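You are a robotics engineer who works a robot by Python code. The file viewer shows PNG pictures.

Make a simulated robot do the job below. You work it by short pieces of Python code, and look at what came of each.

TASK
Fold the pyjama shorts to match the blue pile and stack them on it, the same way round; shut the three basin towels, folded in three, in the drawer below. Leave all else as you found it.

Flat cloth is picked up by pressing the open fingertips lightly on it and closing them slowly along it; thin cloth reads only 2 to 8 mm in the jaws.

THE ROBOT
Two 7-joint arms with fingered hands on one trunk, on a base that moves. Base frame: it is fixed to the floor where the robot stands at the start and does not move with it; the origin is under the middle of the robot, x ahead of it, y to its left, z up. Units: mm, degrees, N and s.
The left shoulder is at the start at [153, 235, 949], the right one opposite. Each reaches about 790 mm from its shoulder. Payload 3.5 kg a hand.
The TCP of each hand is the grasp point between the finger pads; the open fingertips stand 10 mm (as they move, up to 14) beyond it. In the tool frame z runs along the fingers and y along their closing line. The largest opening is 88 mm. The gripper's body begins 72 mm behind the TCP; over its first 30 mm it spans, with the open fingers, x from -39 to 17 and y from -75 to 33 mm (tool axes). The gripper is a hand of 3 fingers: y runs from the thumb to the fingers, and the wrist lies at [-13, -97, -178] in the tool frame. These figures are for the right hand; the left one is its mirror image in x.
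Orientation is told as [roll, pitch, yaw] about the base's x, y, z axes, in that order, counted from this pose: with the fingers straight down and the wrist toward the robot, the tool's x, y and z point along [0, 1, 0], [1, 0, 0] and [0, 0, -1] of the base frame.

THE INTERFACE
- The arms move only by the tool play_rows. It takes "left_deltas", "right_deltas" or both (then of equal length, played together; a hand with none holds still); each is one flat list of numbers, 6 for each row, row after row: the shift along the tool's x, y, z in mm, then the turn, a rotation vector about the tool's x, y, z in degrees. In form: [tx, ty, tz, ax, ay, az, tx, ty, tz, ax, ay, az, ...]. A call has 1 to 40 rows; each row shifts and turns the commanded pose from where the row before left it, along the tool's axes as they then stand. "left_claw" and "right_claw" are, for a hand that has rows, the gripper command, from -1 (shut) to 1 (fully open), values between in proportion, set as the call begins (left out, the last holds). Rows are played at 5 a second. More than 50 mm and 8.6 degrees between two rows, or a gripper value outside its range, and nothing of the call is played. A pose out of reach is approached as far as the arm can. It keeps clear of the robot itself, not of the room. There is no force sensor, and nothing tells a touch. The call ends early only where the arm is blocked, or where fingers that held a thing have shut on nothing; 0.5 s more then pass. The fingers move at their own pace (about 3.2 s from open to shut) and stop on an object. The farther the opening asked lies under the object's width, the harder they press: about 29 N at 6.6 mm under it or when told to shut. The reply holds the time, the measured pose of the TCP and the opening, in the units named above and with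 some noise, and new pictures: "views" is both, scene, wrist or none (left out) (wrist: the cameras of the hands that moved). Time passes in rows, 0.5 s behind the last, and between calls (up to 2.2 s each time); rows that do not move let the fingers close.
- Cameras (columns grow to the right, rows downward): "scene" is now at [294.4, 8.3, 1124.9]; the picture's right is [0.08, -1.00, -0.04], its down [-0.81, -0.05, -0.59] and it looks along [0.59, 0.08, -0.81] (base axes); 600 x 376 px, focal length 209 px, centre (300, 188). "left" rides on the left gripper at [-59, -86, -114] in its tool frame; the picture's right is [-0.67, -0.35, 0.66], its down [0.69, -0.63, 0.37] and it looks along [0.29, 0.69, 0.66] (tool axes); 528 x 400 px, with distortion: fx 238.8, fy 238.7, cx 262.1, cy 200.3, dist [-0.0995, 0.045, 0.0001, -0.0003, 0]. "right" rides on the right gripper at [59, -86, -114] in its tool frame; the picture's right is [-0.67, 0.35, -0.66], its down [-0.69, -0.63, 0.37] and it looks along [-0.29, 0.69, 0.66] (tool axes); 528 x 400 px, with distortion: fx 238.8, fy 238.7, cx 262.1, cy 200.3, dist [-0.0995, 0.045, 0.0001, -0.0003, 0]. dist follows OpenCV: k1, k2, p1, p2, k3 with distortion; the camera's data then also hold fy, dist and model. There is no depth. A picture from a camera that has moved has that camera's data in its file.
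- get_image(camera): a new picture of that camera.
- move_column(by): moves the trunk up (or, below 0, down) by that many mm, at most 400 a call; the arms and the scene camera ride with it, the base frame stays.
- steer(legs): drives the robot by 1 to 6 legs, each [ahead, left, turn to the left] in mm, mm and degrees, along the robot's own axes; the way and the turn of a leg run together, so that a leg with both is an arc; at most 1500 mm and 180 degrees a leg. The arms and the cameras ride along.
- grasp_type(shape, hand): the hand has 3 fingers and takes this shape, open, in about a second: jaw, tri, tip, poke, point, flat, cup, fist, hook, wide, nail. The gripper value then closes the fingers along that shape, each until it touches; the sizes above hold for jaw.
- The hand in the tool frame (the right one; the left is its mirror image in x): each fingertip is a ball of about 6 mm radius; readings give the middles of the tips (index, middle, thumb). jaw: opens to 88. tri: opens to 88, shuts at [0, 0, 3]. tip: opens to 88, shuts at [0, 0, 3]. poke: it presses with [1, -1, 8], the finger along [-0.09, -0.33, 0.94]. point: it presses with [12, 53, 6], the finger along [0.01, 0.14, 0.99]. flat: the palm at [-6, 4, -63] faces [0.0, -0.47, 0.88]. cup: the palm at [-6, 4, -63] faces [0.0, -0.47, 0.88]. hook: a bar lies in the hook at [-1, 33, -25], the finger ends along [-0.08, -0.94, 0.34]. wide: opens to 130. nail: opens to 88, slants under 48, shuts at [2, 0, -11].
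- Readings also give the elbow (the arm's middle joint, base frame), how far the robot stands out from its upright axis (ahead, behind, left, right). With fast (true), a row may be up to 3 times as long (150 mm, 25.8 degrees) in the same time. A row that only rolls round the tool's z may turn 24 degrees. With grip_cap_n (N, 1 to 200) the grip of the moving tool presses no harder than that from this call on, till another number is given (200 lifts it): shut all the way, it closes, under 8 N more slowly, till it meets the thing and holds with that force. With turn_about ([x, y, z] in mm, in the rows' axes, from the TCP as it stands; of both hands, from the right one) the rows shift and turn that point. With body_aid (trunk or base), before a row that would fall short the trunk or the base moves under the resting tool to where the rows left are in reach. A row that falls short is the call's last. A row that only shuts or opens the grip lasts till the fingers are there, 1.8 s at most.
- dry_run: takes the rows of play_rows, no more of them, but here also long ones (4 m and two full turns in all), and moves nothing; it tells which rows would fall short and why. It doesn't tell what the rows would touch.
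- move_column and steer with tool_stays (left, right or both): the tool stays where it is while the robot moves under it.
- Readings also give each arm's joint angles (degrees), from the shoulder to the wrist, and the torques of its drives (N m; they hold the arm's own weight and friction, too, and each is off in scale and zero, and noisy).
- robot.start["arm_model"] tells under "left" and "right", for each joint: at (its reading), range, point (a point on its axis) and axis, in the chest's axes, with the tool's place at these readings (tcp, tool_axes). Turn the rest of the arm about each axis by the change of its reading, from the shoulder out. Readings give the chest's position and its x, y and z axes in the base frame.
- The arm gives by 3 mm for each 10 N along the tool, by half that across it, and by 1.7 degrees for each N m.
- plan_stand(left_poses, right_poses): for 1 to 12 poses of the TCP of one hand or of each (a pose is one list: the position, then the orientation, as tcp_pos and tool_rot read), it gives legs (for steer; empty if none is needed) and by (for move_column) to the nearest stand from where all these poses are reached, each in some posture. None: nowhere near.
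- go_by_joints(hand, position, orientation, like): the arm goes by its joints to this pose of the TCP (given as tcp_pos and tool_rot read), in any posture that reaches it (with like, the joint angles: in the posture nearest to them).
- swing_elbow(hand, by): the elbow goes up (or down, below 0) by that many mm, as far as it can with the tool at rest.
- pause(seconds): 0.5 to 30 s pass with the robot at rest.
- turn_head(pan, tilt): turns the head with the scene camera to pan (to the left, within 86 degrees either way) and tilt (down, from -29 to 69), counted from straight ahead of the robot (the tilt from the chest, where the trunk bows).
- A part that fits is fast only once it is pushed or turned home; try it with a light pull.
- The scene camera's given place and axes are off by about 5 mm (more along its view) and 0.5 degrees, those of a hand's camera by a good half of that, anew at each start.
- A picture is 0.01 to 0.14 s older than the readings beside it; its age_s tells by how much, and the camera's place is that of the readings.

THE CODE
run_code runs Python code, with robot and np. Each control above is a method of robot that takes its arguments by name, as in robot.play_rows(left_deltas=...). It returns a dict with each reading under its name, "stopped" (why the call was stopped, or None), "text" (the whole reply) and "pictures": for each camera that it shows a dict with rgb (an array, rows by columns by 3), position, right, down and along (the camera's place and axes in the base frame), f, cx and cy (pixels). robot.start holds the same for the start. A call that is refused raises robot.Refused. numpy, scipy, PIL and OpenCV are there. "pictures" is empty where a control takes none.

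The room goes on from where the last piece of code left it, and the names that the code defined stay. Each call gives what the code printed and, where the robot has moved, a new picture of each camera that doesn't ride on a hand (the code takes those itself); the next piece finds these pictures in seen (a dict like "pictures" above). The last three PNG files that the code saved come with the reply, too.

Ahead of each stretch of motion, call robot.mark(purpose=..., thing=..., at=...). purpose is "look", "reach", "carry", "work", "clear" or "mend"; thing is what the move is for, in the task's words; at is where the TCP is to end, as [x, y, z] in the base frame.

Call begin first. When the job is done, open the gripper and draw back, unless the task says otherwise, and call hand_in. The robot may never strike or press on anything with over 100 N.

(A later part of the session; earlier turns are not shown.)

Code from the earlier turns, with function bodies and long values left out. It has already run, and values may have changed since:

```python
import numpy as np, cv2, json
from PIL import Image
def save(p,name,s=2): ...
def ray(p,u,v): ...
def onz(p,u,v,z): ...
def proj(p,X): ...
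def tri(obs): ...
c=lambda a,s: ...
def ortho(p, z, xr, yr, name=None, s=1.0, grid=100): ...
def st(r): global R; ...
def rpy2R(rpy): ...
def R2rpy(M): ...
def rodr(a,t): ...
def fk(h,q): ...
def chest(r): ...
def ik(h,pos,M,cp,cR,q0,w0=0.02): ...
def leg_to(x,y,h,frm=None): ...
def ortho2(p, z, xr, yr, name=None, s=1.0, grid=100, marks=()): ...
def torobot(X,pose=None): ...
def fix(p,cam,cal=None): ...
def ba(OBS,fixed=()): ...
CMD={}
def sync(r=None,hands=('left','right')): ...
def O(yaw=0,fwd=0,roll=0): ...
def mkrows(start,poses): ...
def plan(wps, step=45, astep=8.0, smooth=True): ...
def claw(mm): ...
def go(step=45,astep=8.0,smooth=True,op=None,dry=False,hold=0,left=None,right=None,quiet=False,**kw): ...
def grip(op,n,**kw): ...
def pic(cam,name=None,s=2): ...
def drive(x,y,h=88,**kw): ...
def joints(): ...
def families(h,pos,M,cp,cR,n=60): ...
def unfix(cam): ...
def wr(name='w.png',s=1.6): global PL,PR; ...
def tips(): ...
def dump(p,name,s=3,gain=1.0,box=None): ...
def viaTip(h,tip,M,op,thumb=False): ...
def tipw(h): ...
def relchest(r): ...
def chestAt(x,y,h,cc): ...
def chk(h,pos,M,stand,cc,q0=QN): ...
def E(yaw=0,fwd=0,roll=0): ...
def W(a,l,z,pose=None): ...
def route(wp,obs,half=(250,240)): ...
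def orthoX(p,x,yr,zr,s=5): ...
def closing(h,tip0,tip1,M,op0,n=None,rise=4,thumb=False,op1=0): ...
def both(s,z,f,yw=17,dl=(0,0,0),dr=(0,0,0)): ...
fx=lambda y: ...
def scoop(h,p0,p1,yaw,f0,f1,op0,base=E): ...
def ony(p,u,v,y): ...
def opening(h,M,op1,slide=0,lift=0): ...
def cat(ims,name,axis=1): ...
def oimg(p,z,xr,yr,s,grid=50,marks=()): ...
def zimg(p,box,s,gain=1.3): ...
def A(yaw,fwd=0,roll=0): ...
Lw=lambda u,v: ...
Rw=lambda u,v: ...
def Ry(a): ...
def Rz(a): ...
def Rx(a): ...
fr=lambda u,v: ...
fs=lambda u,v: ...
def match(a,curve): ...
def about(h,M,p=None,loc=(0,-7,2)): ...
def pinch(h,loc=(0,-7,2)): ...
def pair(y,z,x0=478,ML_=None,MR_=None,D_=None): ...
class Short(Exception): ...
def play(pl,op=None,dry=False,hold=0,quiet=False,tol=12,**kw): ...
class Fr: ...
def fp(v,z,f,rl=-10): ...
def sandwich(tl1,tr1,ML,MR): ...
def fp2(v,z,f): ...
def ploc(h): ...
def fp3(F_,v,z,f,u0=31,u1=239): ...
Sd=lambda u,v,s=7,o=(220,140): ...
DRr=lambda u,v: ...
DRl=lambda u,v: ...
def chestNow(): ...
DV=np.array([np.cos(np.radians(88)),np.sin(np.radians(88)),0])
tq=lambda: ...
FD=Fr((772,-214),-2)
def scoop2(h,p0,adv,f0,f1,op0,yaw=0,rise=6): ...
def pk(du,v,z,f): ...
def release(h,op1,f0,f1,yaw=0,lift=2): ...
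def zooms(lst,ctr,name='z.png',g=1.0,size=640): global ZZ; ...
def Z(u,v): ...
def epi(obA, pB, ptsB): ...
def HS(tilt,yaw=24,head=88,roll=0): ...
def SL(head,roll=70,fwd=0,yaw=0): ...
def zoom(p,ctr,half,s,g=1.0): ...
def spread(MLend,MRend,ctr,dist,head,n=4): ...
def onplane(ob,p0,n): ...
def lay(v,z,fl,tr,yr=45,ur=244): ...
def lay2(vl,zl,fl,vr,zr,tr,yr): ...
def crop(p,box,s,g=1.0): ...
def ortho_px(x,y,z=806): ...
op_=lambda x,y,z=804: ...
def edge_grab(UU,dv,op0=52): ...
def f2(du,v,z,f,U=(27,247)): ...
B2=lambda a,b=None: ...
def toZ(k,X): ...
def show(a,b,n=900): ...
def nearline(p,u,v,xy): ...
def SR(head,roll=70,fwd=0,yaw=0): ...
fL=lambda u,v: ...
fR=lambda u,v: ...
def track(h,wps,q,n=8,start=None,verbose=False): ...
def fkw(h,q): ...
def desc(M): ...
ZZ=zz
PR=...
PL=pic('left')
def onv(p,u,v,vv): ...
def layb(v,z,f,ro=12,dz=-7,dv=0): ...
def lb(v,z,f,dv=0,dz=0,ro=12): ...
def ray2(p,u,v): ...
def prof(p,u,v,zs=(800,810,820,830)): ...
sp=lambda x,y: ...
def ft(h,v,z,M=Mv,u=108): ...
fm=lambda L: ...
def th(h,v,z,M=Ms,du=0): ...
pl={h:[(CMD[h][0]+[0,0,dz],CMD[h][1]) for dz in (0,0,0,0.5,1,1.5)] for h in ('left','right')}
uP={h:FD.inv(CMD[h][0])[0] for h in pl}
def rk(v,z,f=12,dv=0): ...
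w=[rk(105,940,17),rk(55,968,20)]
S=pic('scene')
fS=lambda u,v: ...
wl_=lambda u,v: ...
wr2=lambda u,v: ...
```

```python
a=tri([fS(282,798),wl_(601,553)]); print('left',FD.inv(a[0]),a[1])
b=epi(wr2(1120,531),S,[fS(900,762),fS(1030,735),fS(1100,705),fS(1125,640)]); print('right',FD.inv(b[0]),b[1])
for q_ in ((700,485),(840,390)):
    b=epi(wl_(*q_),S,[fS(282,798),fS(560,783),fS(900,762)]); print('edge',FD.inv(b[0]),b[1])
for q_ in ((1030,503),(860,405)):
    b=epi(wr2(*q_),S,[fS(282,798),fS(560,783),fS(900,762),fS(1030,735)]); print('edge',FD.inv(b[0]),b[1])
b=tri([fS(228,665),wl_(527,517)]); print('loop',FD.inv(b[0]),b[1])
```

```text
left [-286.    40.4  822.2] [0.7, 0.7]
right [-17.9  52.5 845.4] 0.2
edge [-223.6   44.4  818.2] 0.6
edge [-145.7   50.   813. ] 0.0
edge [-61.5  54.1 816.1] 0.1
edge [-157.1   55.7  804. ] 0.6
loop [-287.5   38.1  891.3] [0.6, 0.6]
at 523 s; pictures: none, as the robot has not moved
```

```python
w=[rk(-32,966,26),rk(-40,928,26),rk(0,903,24),rk(50,872,20),rk(88,848,16)]
d=go(left=[a for a,b in w],right=[b for a,b in w],step=[20,14,14,16,14],dry=True)
if 'every row' in d['text']:
    robot.mark(purpose='mend',thing='brown basin towel: lay its near end over the table edge for a new grip',at=[float(x) for x in w[-1][0][0]])
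    r=go(left=[a for a,b in w],right=[b for a,b in w],step=[20,14,14,16,14]); tips(); joints()
    S=pic('scene'); wr('w_b19.png'); ortho2(S,800,(400,850),(-320,130),'o_b9.png',2.4,50); dump(S,'d_b19.png',9,1.5,(215,135,355,255))
```

```text
DRY 18 every row is in reach
left fingertips at the last pose, as now bent (base frame): [[512.0, -108.0, 846.0], [496.0, -107.0, 846.0], [507.0, -121.0, 844.0]]
right fingertips at the last pose, as now bent (base frame): [[725.0, -116.0, 846.0], [740.0, -115.0, 846.0], [730.0, -130.0, 845.0]]
t: 527.5 | stopped: None | left_tcp_pos: [505.8, -115.0, 846.6] | left_tool_rot: [0.0, -15.8, 88.1] | left_opening: 2.5 | right_tcp_pos: [729.0, -124.0, 847.3] | right_tool_rot: [0.2, -15.9, 87.9] | right_opening: 0.0 | robot x, y, heading: [597.6, -690.6, 88.0]
tips [[-5.4, 7.1, 2.6], [5.7, 6.6, 3.8], [-3.1, -6.1, 0.4]] [[6.0, 6.1, 3.5], [-10.8, 6.5, 4.2], [-1.0, -8.1, 2.6]]
[[59.6, 45.0, -58.6, 109.1, 41.0, -91.0, 102.7], [66.9, 47.1, -67.8, 109.1, 42.7, -89.2, 109.6]] [[223.0, -372.0, 992.0], [999.0, -384.0, 1023.0]] [-199.0, 256.0]
at 528 s; pictures: scene, w_b19.png, o_b9.png, d_b19.png
```

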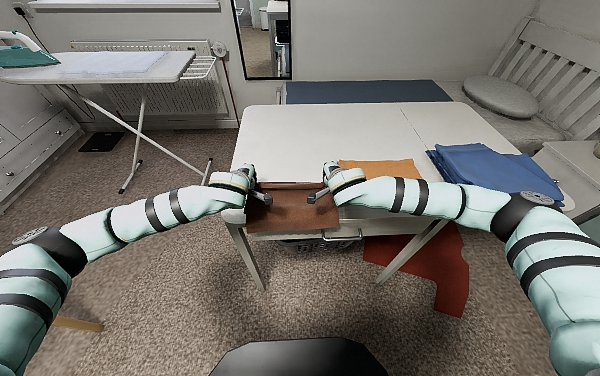

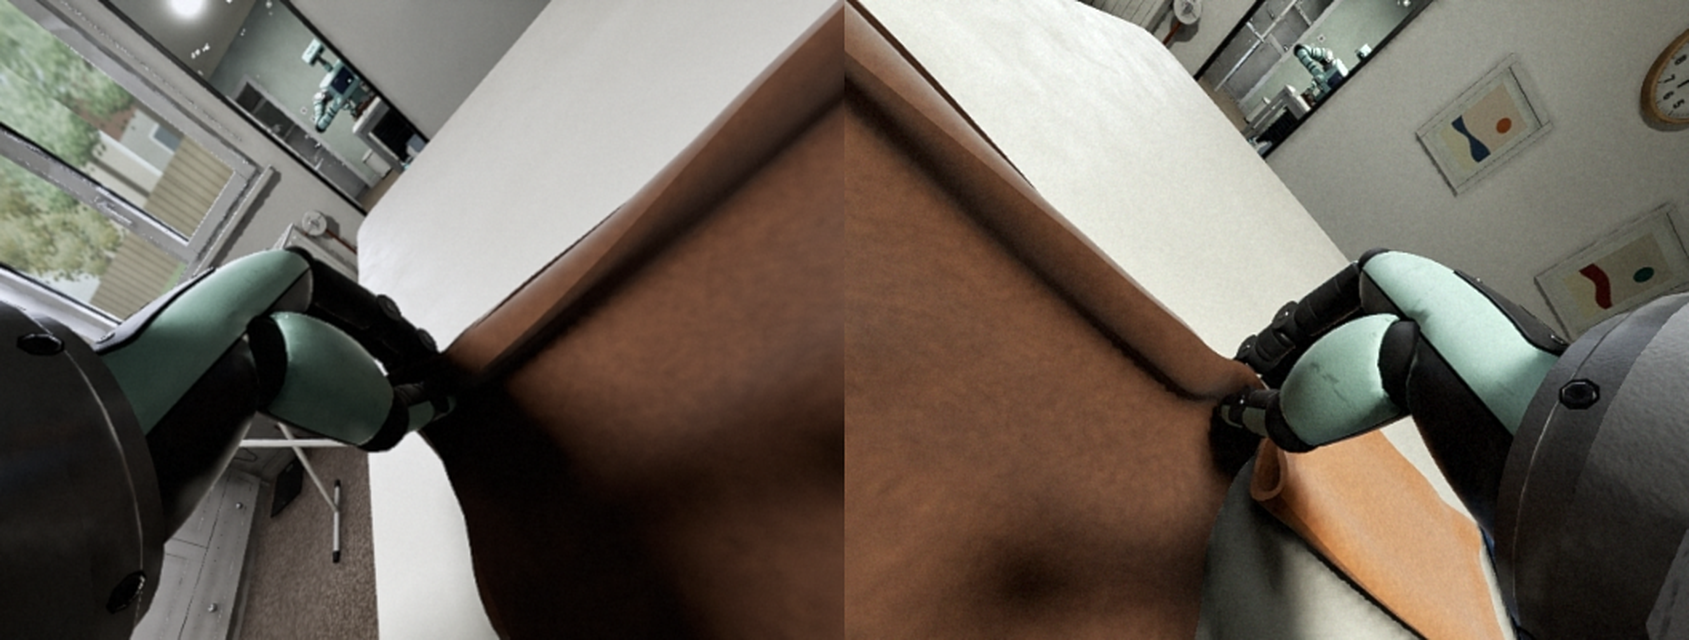

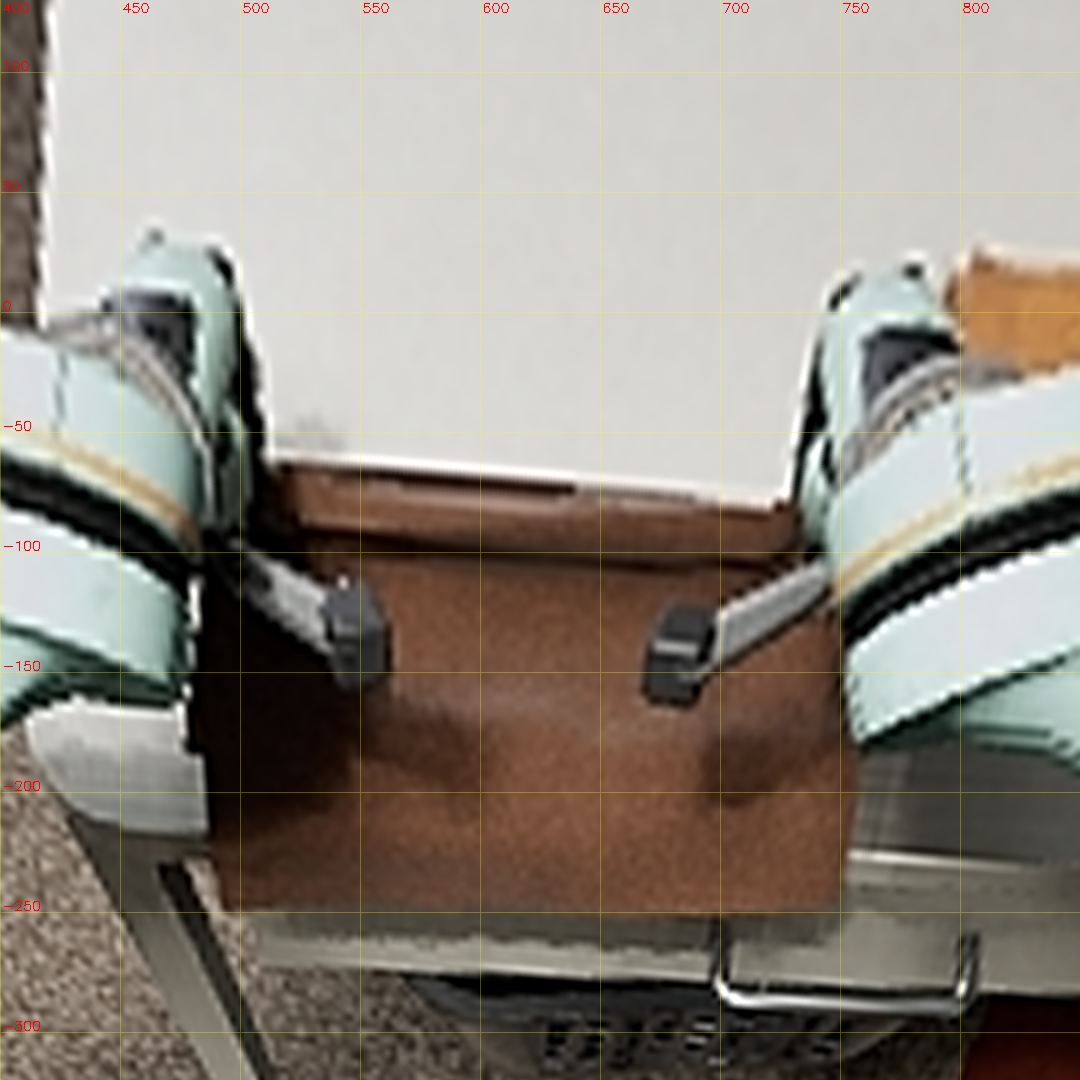

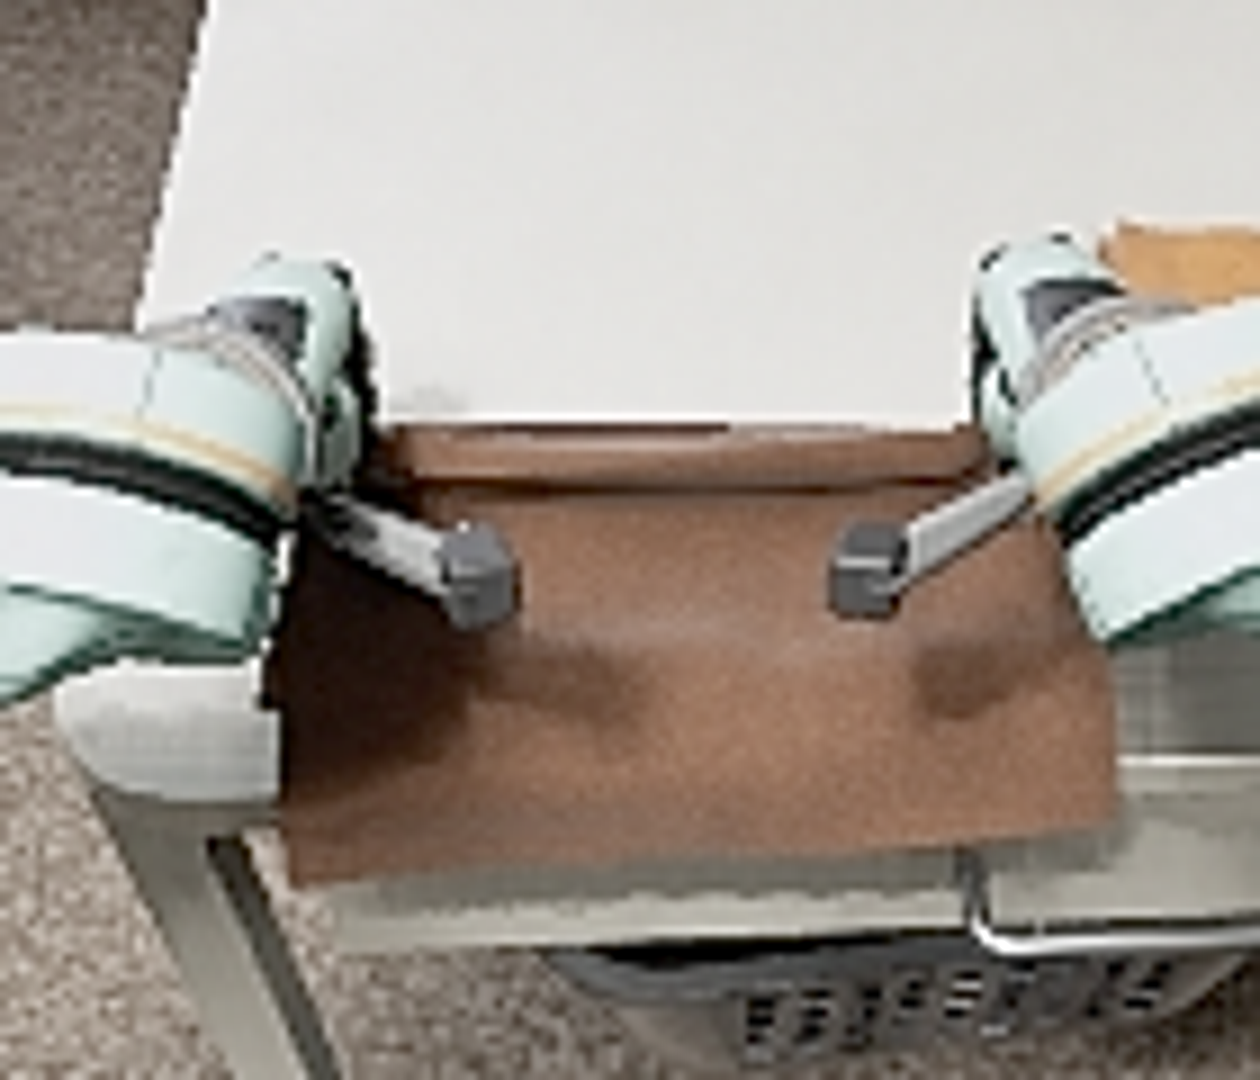

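```python
w=[rk(93,835,12,dv=13)]
r=go(left=[a for a,b in w],right=[b for a,b in w],step=7)
robot.mark(purpose='clear',thing='brown basin towel',at=[float(x) for x in FD(-270,110,865)])
pl={}
for h in ('left','right'):
    p0,M0=CMD[h]; tip=p0+M0@np.array([0,-7,2.]); pl[h]=[viaTip(h,tip+[0,0,1+1.0*k],M0,min(46,5.5*(k+0.7)),True) for k in range(9)]
r=play(pl,op=B2(46)); print(tipw('left'),tipw('right'))
S=pic('scene'); wr('w_b20.png'); ortho2(S,800,(400,850),(-320,130),'o_b10.png',2.4,50)
```

```text
t: 529.1 | stopped: None | left_tcp_pos: [506.8, -97.1, 833.7] | left_tool_rot: [-0.3, -12.2, 88.2] | left_opening: 2.5 | right_tcp_pos: [729.7, -118.8, 834.1] | right_tool_rot: [0.4, -12.2, 87.7] | right_opening: 0.0 | robot x, y, heading: [597.6, -690.6, 88.0]
t: 531.3 | stopped: None | left_tcp_pos: [507.6, -74.8, 847.7] | left_tool_rot: [-0.3, -12.2, 88.2] | left_opening: 46.1 | right_tcp_pos: [730.2, -96.7, 848.1] | right_tool_rot: [0.4, -12.1, 87.8] | right_opening: 46.5 | robot x, y, heading: [597.6, -690.6, 88.0]
[[ 513.3  -45.9  850.7]
 [ 498.1  -45.6  850.7]
 [ 506.5 -102.6  838.6]] [[ 726.7  -67.4  851.7]
 [ 740.3  -68.   850.9]
 [ 729.  -125.4  840.7]]
at 531 s; pictures: scene, w_b20.png, o_b10.png
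```

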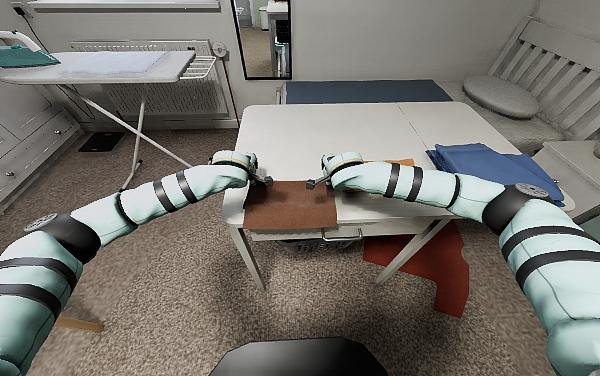

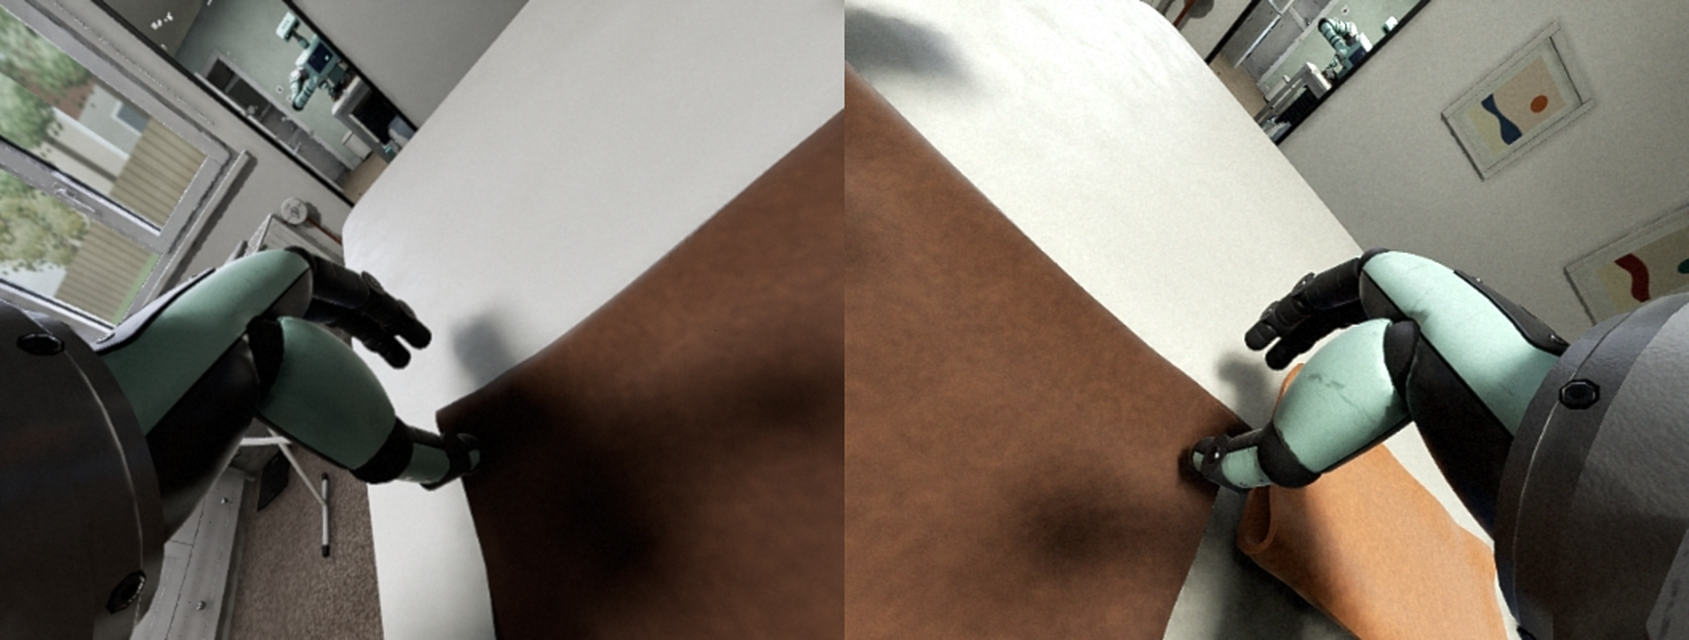

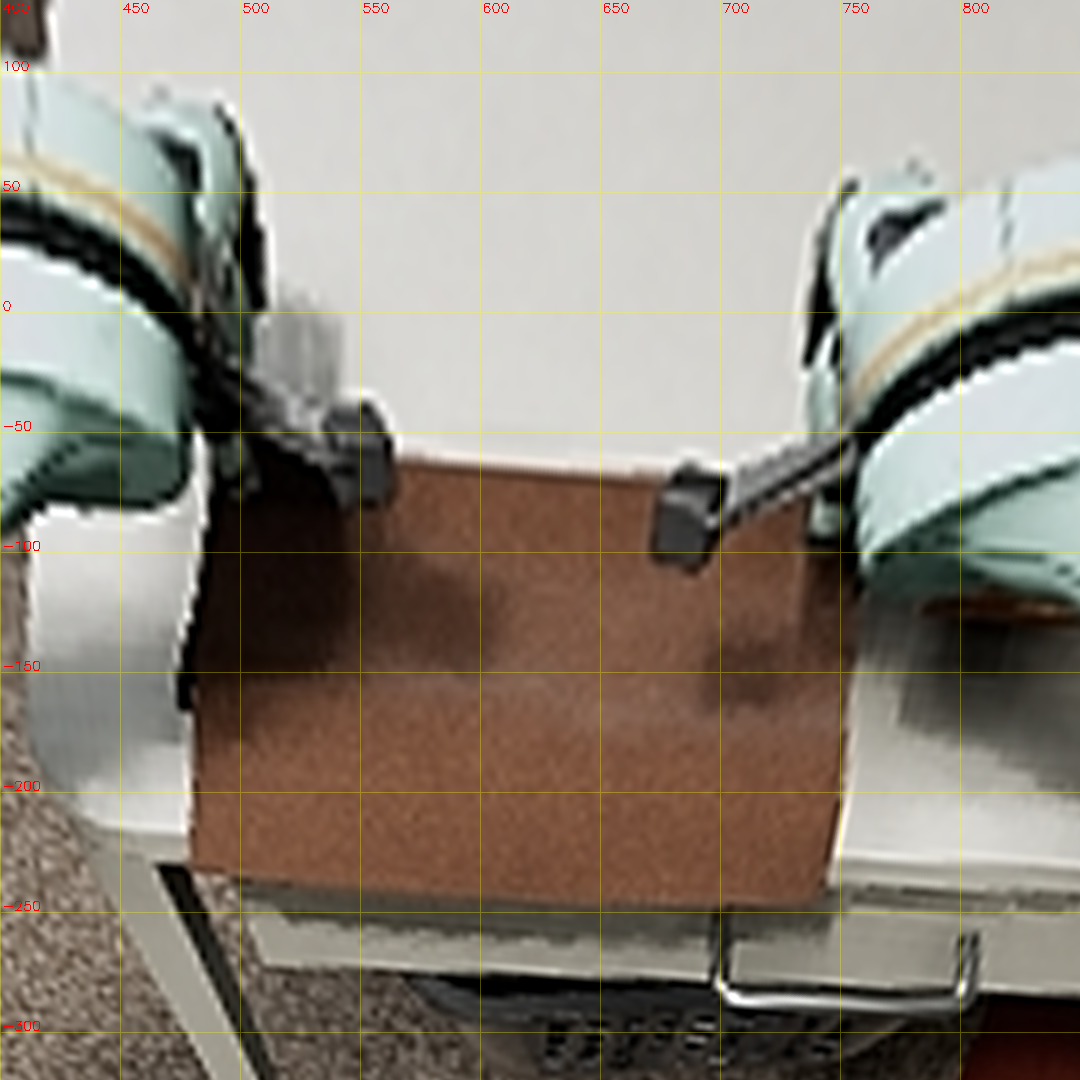

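```python
UB={'left':-278,'right':-43}
robot.mark(purpose='reach',thing='brown basin towel, near corners',at=[float(x) for x in FD(-278,-30,795)])
w={h:[(FD(UB[h]*0.5+FD.inv(CMD[h][0])[0]*0.5,75,872),O(0,20)),(FD(UB[h],-28,855),O(0,42)),(FD(UB[h],-66,812),O(0,58))] for h in UB}
d=go(left=w['left'],right=w['right'],step=[22,35,26],dry=True)
if 'every row' in d['text']:
    r=go(left=w['left'],right=w['right'],step=[22,35,26],op=B2(44)); joints(); print([FD.inv(t) for h in UB for t in tipw(h)])
    S=pic('scene'); wr('w_b21.png')
    zooms([(S,22),(PL,70)],FD(-285,-25,795),'zb28.png',g=0.7,size=800); Z1=ZZ
    zooms([(S,22),(PR,70)],FD(-35,-25,795),'zb29.png',g=0.7,size=800); Z2=ZZ
```

```text
DRY 8 every row is in reach
left fingertips at the last pose, as now bent (base frame): [[500.0, -251.0, 833.0], [485.0, -250.0, 833.0], [494.0, -281.0, 784.0]]
right fingertips at the last pose, as now bent (base frame): [[724.0, -259.0, 835.0], [738.0, -260.0, 835.0], [728.0, -292.0, 786.0]]
t: 534.0 | stopped: None | left_tcp_pos: [494.2, -268.6, 810.9] | left_tool_rot: [0.0, -57.9, 87.9] | left_opening: 43.1 | right_tcp_pos: [728.4, -277.6, 812.1] | right_tool_rot: [0.7, -57.8, 87.3] | right_opening: 43.5 | robot x, y, heading: [597.6, -690.7, 88.0]
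[[34.6, 43.5, -83.2, 120.6, -31.2, -110.2, 136.0], [41.6, 42.3, -90.3, 120.4, -22.5, -119.7, 143.2]] [[198.0, -478.0, 902.0], [1008.0, -478.0, 913.0]] [-199.0, 256.0]
[array([-271.5,  -46.6,  833.1]), array([-284. ,  -47.4,  832.8]), array([-276. ,  -77.5,  786.1]), array([-46.4, -47.7, 834.3]), array([-31.7, -46.8, 834.7]), array([-41.9, -78.7, 787.2])]
at 534 s; pictures: scene, w_b21.png, zb28.png, zb29.png
```

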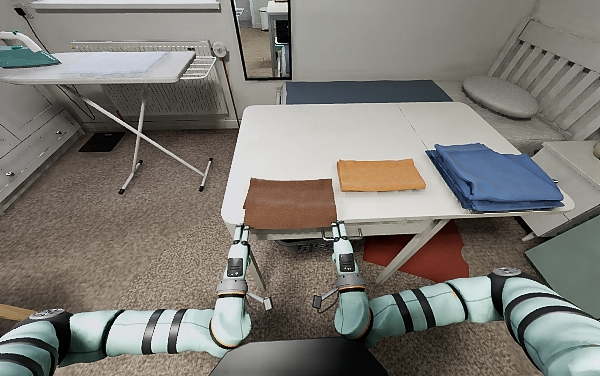

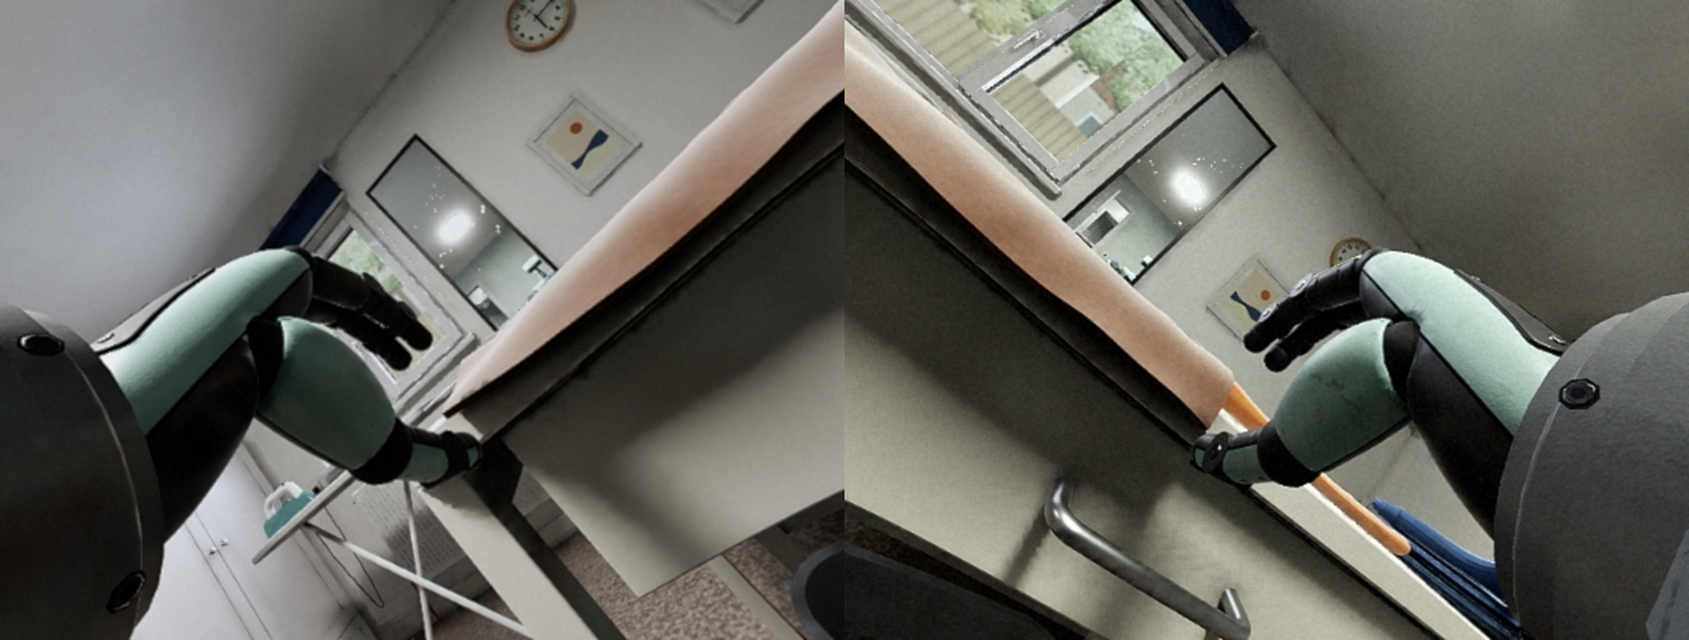

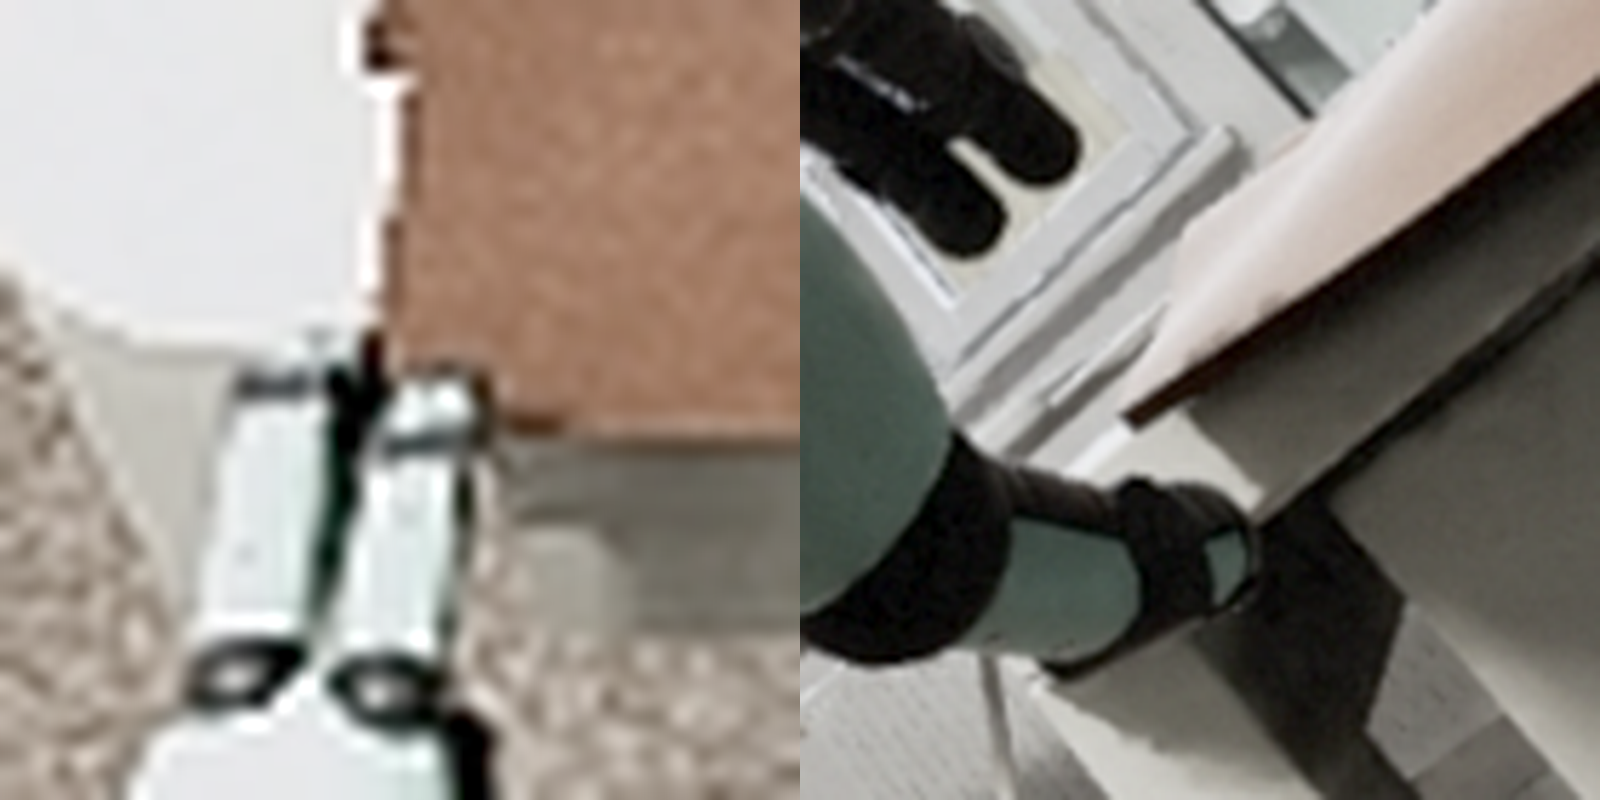

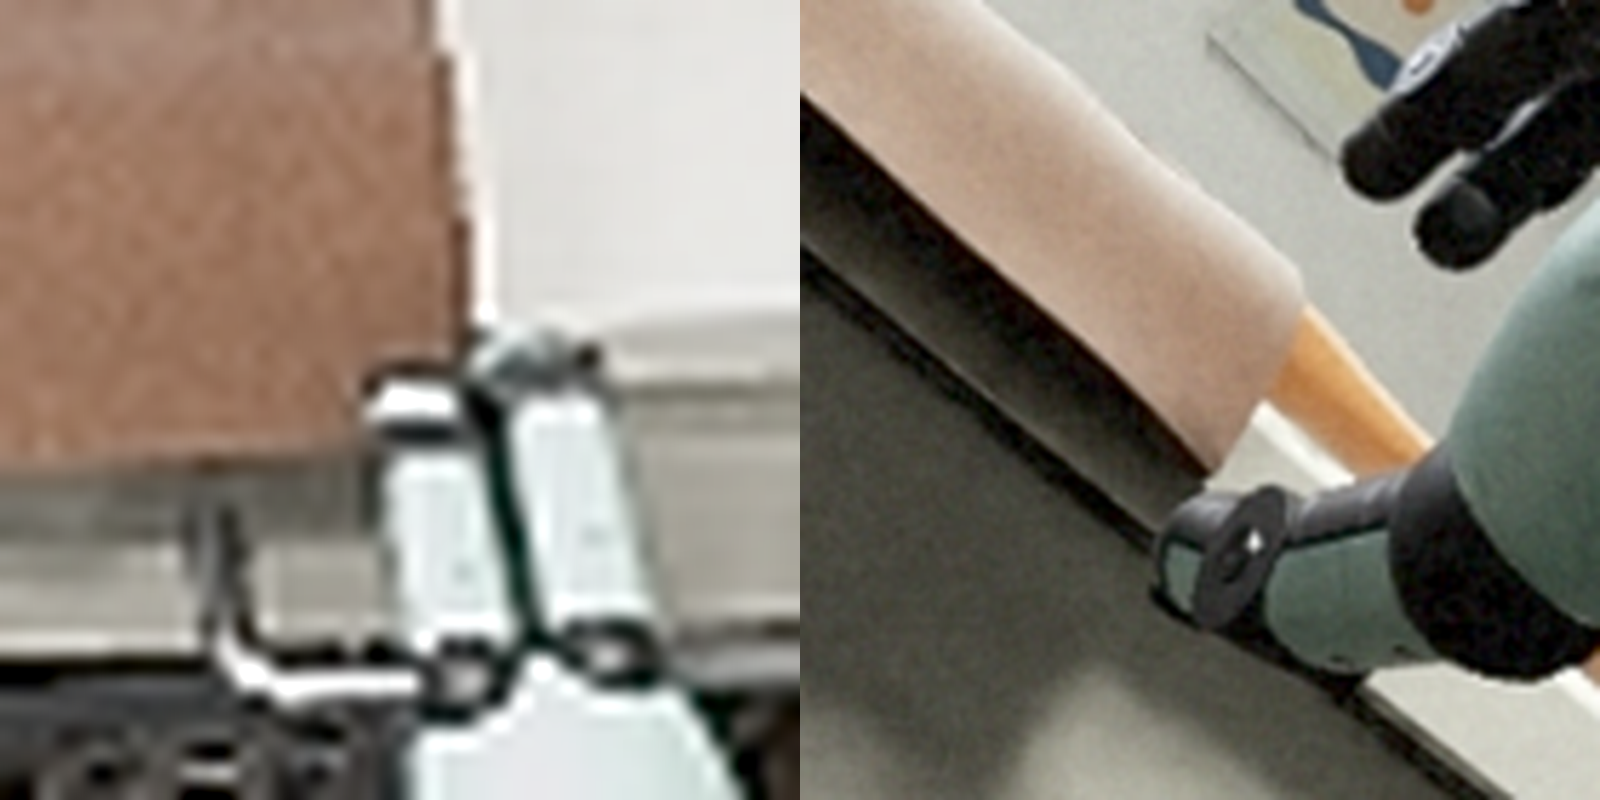

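```python
ZZ=Z1
for q_ in ((1125,415),(1200,368),(1300,300),(1450,190)):
    b=epi(Z(*q_),S,[Z(370,418),Z(520,432),Z(799,452)]); print('L',FD.inv(b[0]),round(b[1],1))
ZZ=Z2
for q_ in ((1212,470),(1130,388),(1000,275),(870,150)):
    b=epi(Z(*q_),S,[Z(0,472),Z(340,450),Z(520,437)]); print('R',FD.inv(b[0]),round(b[1],1))
def onu(p,u,v,uu):
    o,d=ray(p,u,v); t=(uu-FD.inv(o)[0])/(d@FD.u); return FD.inv(o+d*t)
print([onu(*Z(*q_),-28) for q_ in ((1212,470),(1265,400),(1300,310),(1298,270))])
```

```text
L [-291.7  -28.8  800.7] 1.4
L [-280.3  -28.7  798.8] 0.1
L [-262.4  -30.4  796.8] 0.3
L [-238.4  -32.2  794.7] 0.3
R [-28.8 -28.8 789. ] 0.2
R [-45.9 -30.1 790.3] 0.0
R [-69.  -30.8 790.5] 0.3
R [-91.3 -32.  791.6] 0.4
[array([-28. , -26.3, 788.8]), array([-28. , -24.2, 800.6]), array([-28. , -10.8, 814.1]), array([-28. ,   2.3, 819.5])]
at 534 s; pictures: none, as the robot has not moved
```

```python
M58=O(0,58); UB={'left':-279,'right':-41}; land={'left':-6,'right':-9}
fp=lambda h,v,z:viaTip(h,FD(UB[h],v,z),M58,43.5)
w={h:[fp(h,land[h]-2,827),fp(h,land[h],809.8),fp(h,-15,809.8)] for h in UB}
d=go(left=w['left'],right=w['right'],step=[14,7,5],smooth=False,dry=True)
if 'every row' in d['text']:
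    r=go(left=w['left'],right=w['right'],step=[14,7,5],smooth=False); print([FD.inv(t) for h in UB for t in tipw(h)])
    S=pic('scene'); PL=pic('left'); PR=pic('right')
    zooms([(PL,75),(PR,75)],FD(-280,-25,795),'/tmp/t.bmp'); a1=zoom(PL,FD(-280,-25,795),75,5.5,0.7)[0]; a2=zoom(PR,FD(-41,-25,795),75,5.5,0.7)[0]
    Image.fromarray(np.hstack([a1,a2])).save('zb30.png'); ortho2(S,800,(400,850),(-320,-20),'o_b11.png',2.4,50)
```

```text
DRY 8 every row is in reach
left fingertips at the last pose, as now bent (base frame): [[502.0, -218.0, 809.0], [488.0, -217.0, 808.0], [496.0, -248.0, 761.0]]
right fingertips at the last pose, as now bent (base frame): [[725.0, -226.0, 810.0], [739.0, -227.0, 810.0], [729.0, -257.0, 763.0]]
t: 536.1 | stopped: None | left_tcp_pos: [496.1, -235.0, 786.4] | left_tool_rot: [0.1, -57.9, 87.9] | left_opening: 44.1 | right_tcp_pos: [729.3, -243.4, 787.7] | right_tool_rot: [0.7, -57.8, 87.3] | right_opening: 43.8 | robot x, y, heading: [597.6, -690.6, 88.0]
[array([-270. ,  -12.1,  809.4]), array([-284.5,  -11.4,  808.7]), array([-275.2,  -43.8,  761.6]), array([-46.7, -13.5, 809.9]), array([-32. , -12.6, 810.3]), array([-42.2, -44.5, 762.8])]
at 536 s; pictures: scene, zb30.png, o_b11.png
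```

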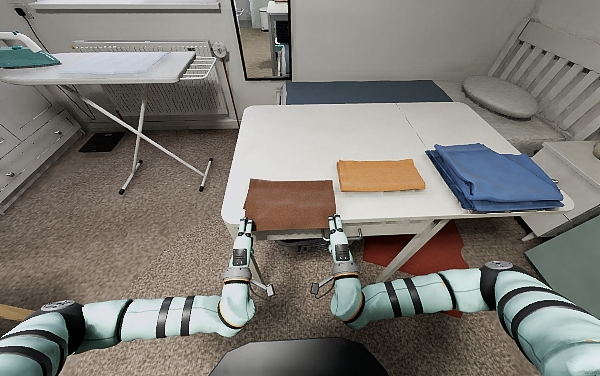

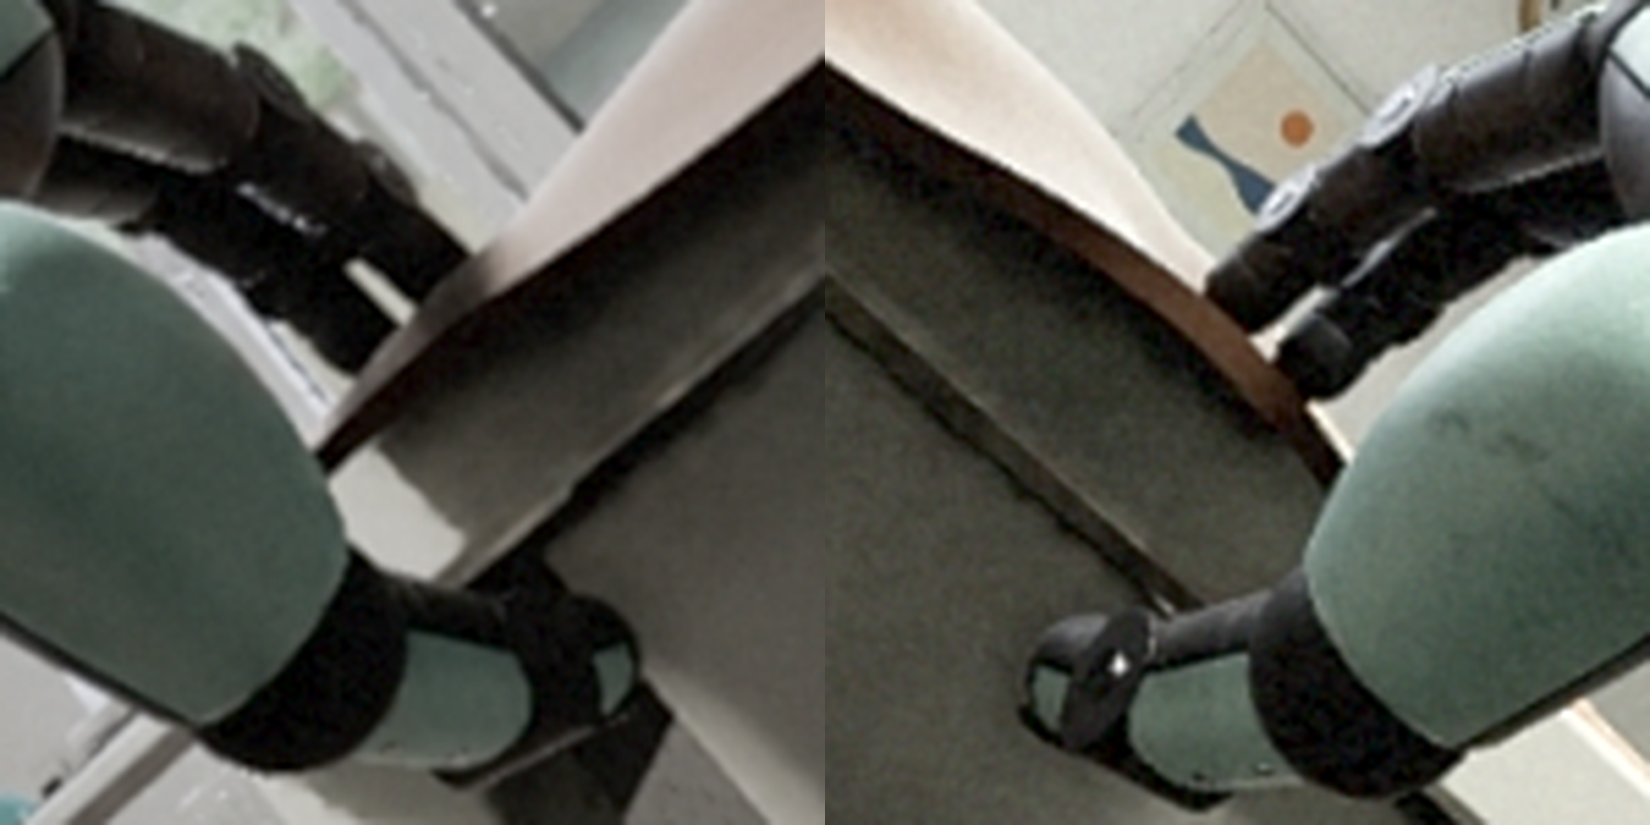

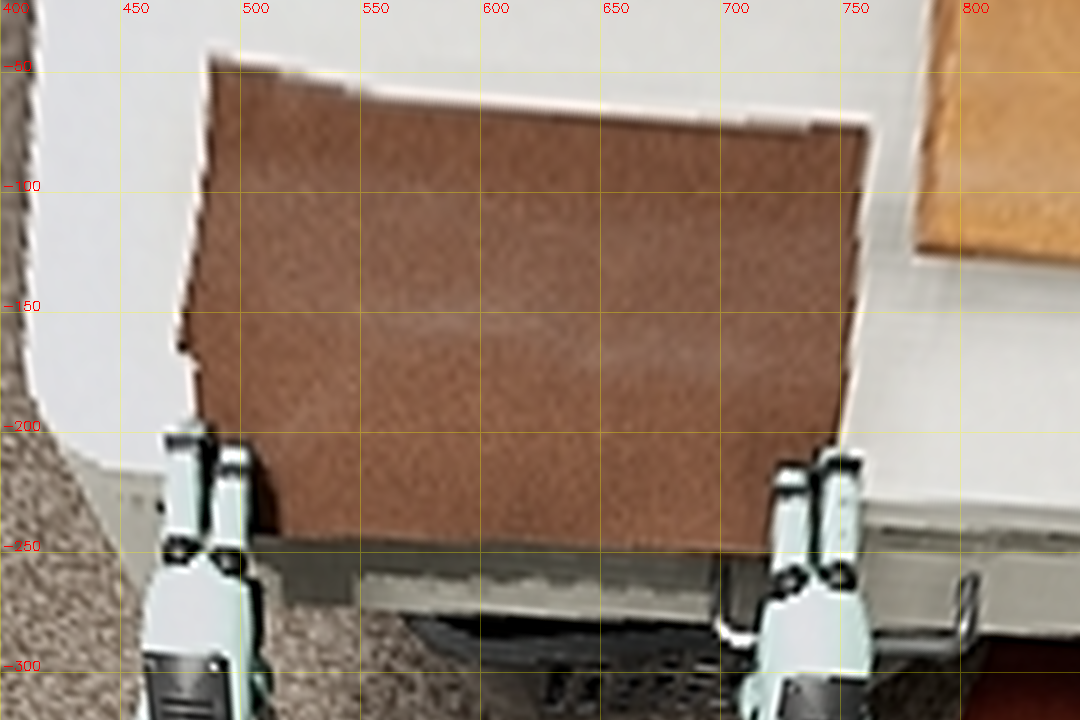

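```python
pl={h:closing(h,FD(UB[h],-15,810),FD(UB[h],-18,813),M58,43.5) for h in UB}
r=play(pl,op=B2(0),hold=1); tips()
robot.mark(purpose='mend',thing='brown basin towel: lift it by its near corners to lay it anew',at=[float(x) for x in FD(-275,40,1235)])
w={h:[(CMD[h][0]+[0,0,0]+DV*2+[0,0,40],O(0,52))] for h in UB}
r=go(left=w['left'],right=w['right'],step=14); tips()
S=pic('scene'); wr('w_b22.png')
```

```text
t: 538.6 | stopped: None | left_tcp_pos: [496.7, -227.0, 809.1] | left_tool_rot: [0.0, -58.0, 87.9] | left_opening: 0.0 | right_tcp_pos: [730.2, -235.6, 809.8] | right_tool_rot: [0.6, -57.8, 87.4] | right_opening: 0.0 | robot x, y, heading: [597.6, -690.6, 88.0]
tips [[-6.0, 2.2, 2.6], [10.1, 0.2, 3.6], [-0.1, -6.8, 3.0]] [[6.4, 3.3, 2.8], [-9.4, 1.5, 3.8], [0.3, -8.2, 3.2]]
t: 540.2 | stopped: None | left_tcp_pos: [496.9, -224.9, 848.2] | left_tool_rot: [0.3, -52.1, 87.7] | left_opening: 0.0 | right_tcp_pos: [730.1, -232.7, 849.5] | right_tool_rot: [0.3, -51.9, 87.8] | right_opening: 0.0 | robot x, y, heading: [597.6, -690.6, 88.0]
tips [[-6.0, 2.2, 2.6], [9.0, -2.0, 1.9], [-0.2, -4.6, 1.6]] [[6.4, 3.3, 2.8], [-9.1, 1.6, 2.7], [0.1, -7.8, 3.5]]
at 541 s; pictures: scene, w_b22.png
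```

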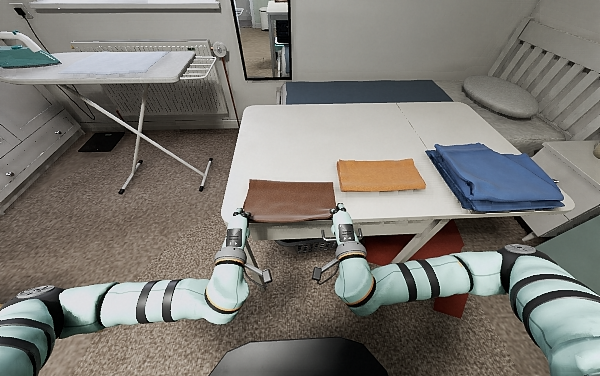

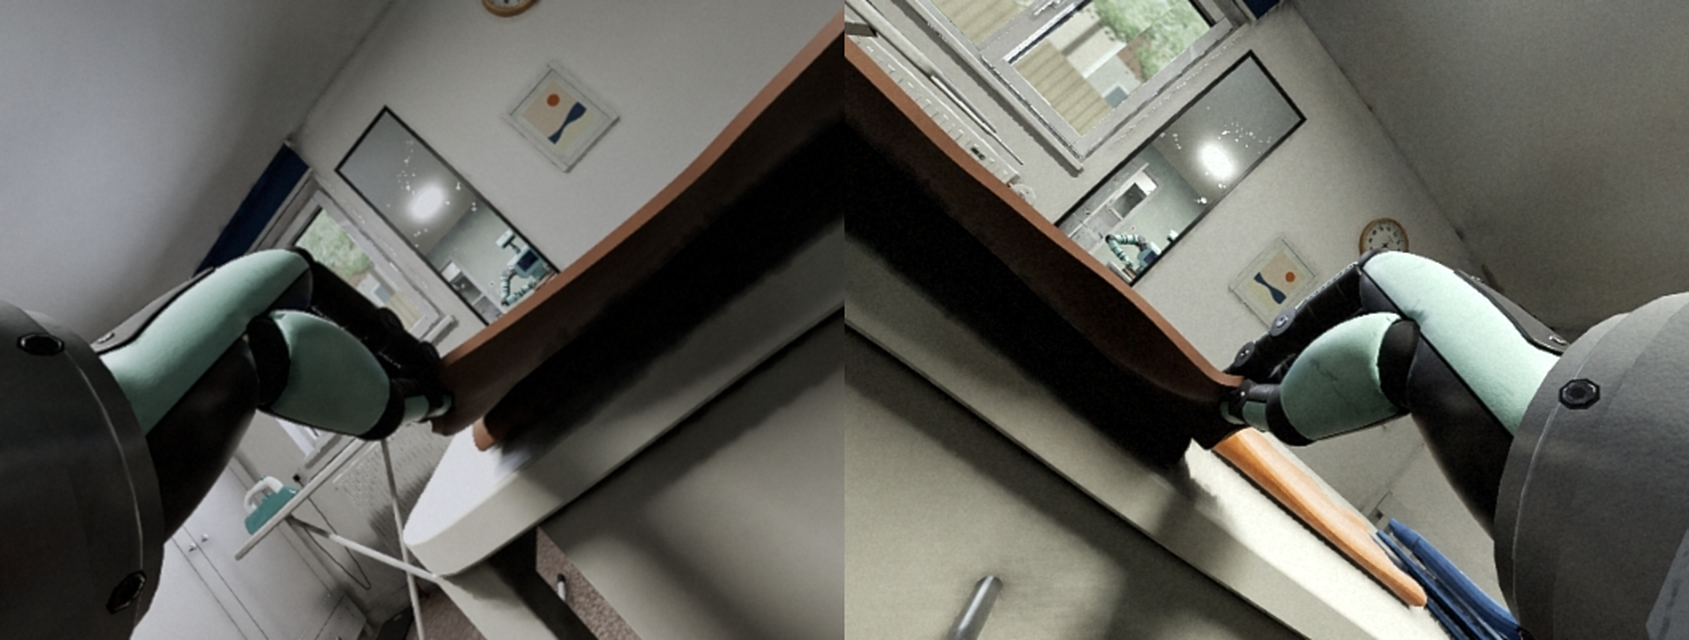

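```python
accL=np.mean([pic('left')['rgb'].astype(float) for _ in range(3)],0); accR=np.mean([pic('right')['rgb'].astype(float) for _ in range(3)],0)
a1=zoom(dict(PL,rgb=accL.astype(np.uint8)),CMD['left'][0],45,9,0.45)[0]; a2=zoom(dict(PR,rgb=accR.astype(np.uint8)),CMD['right'][0],45,9,0.45)[0]
Image.fromarray(np.hstack([a1,a2])).save('zb31.png'); dump(S,'d_b22.png',12,1.5,(225,180,360,250))
```

```text
at 541 s; pictures: zb31.png, d_b22.png
```

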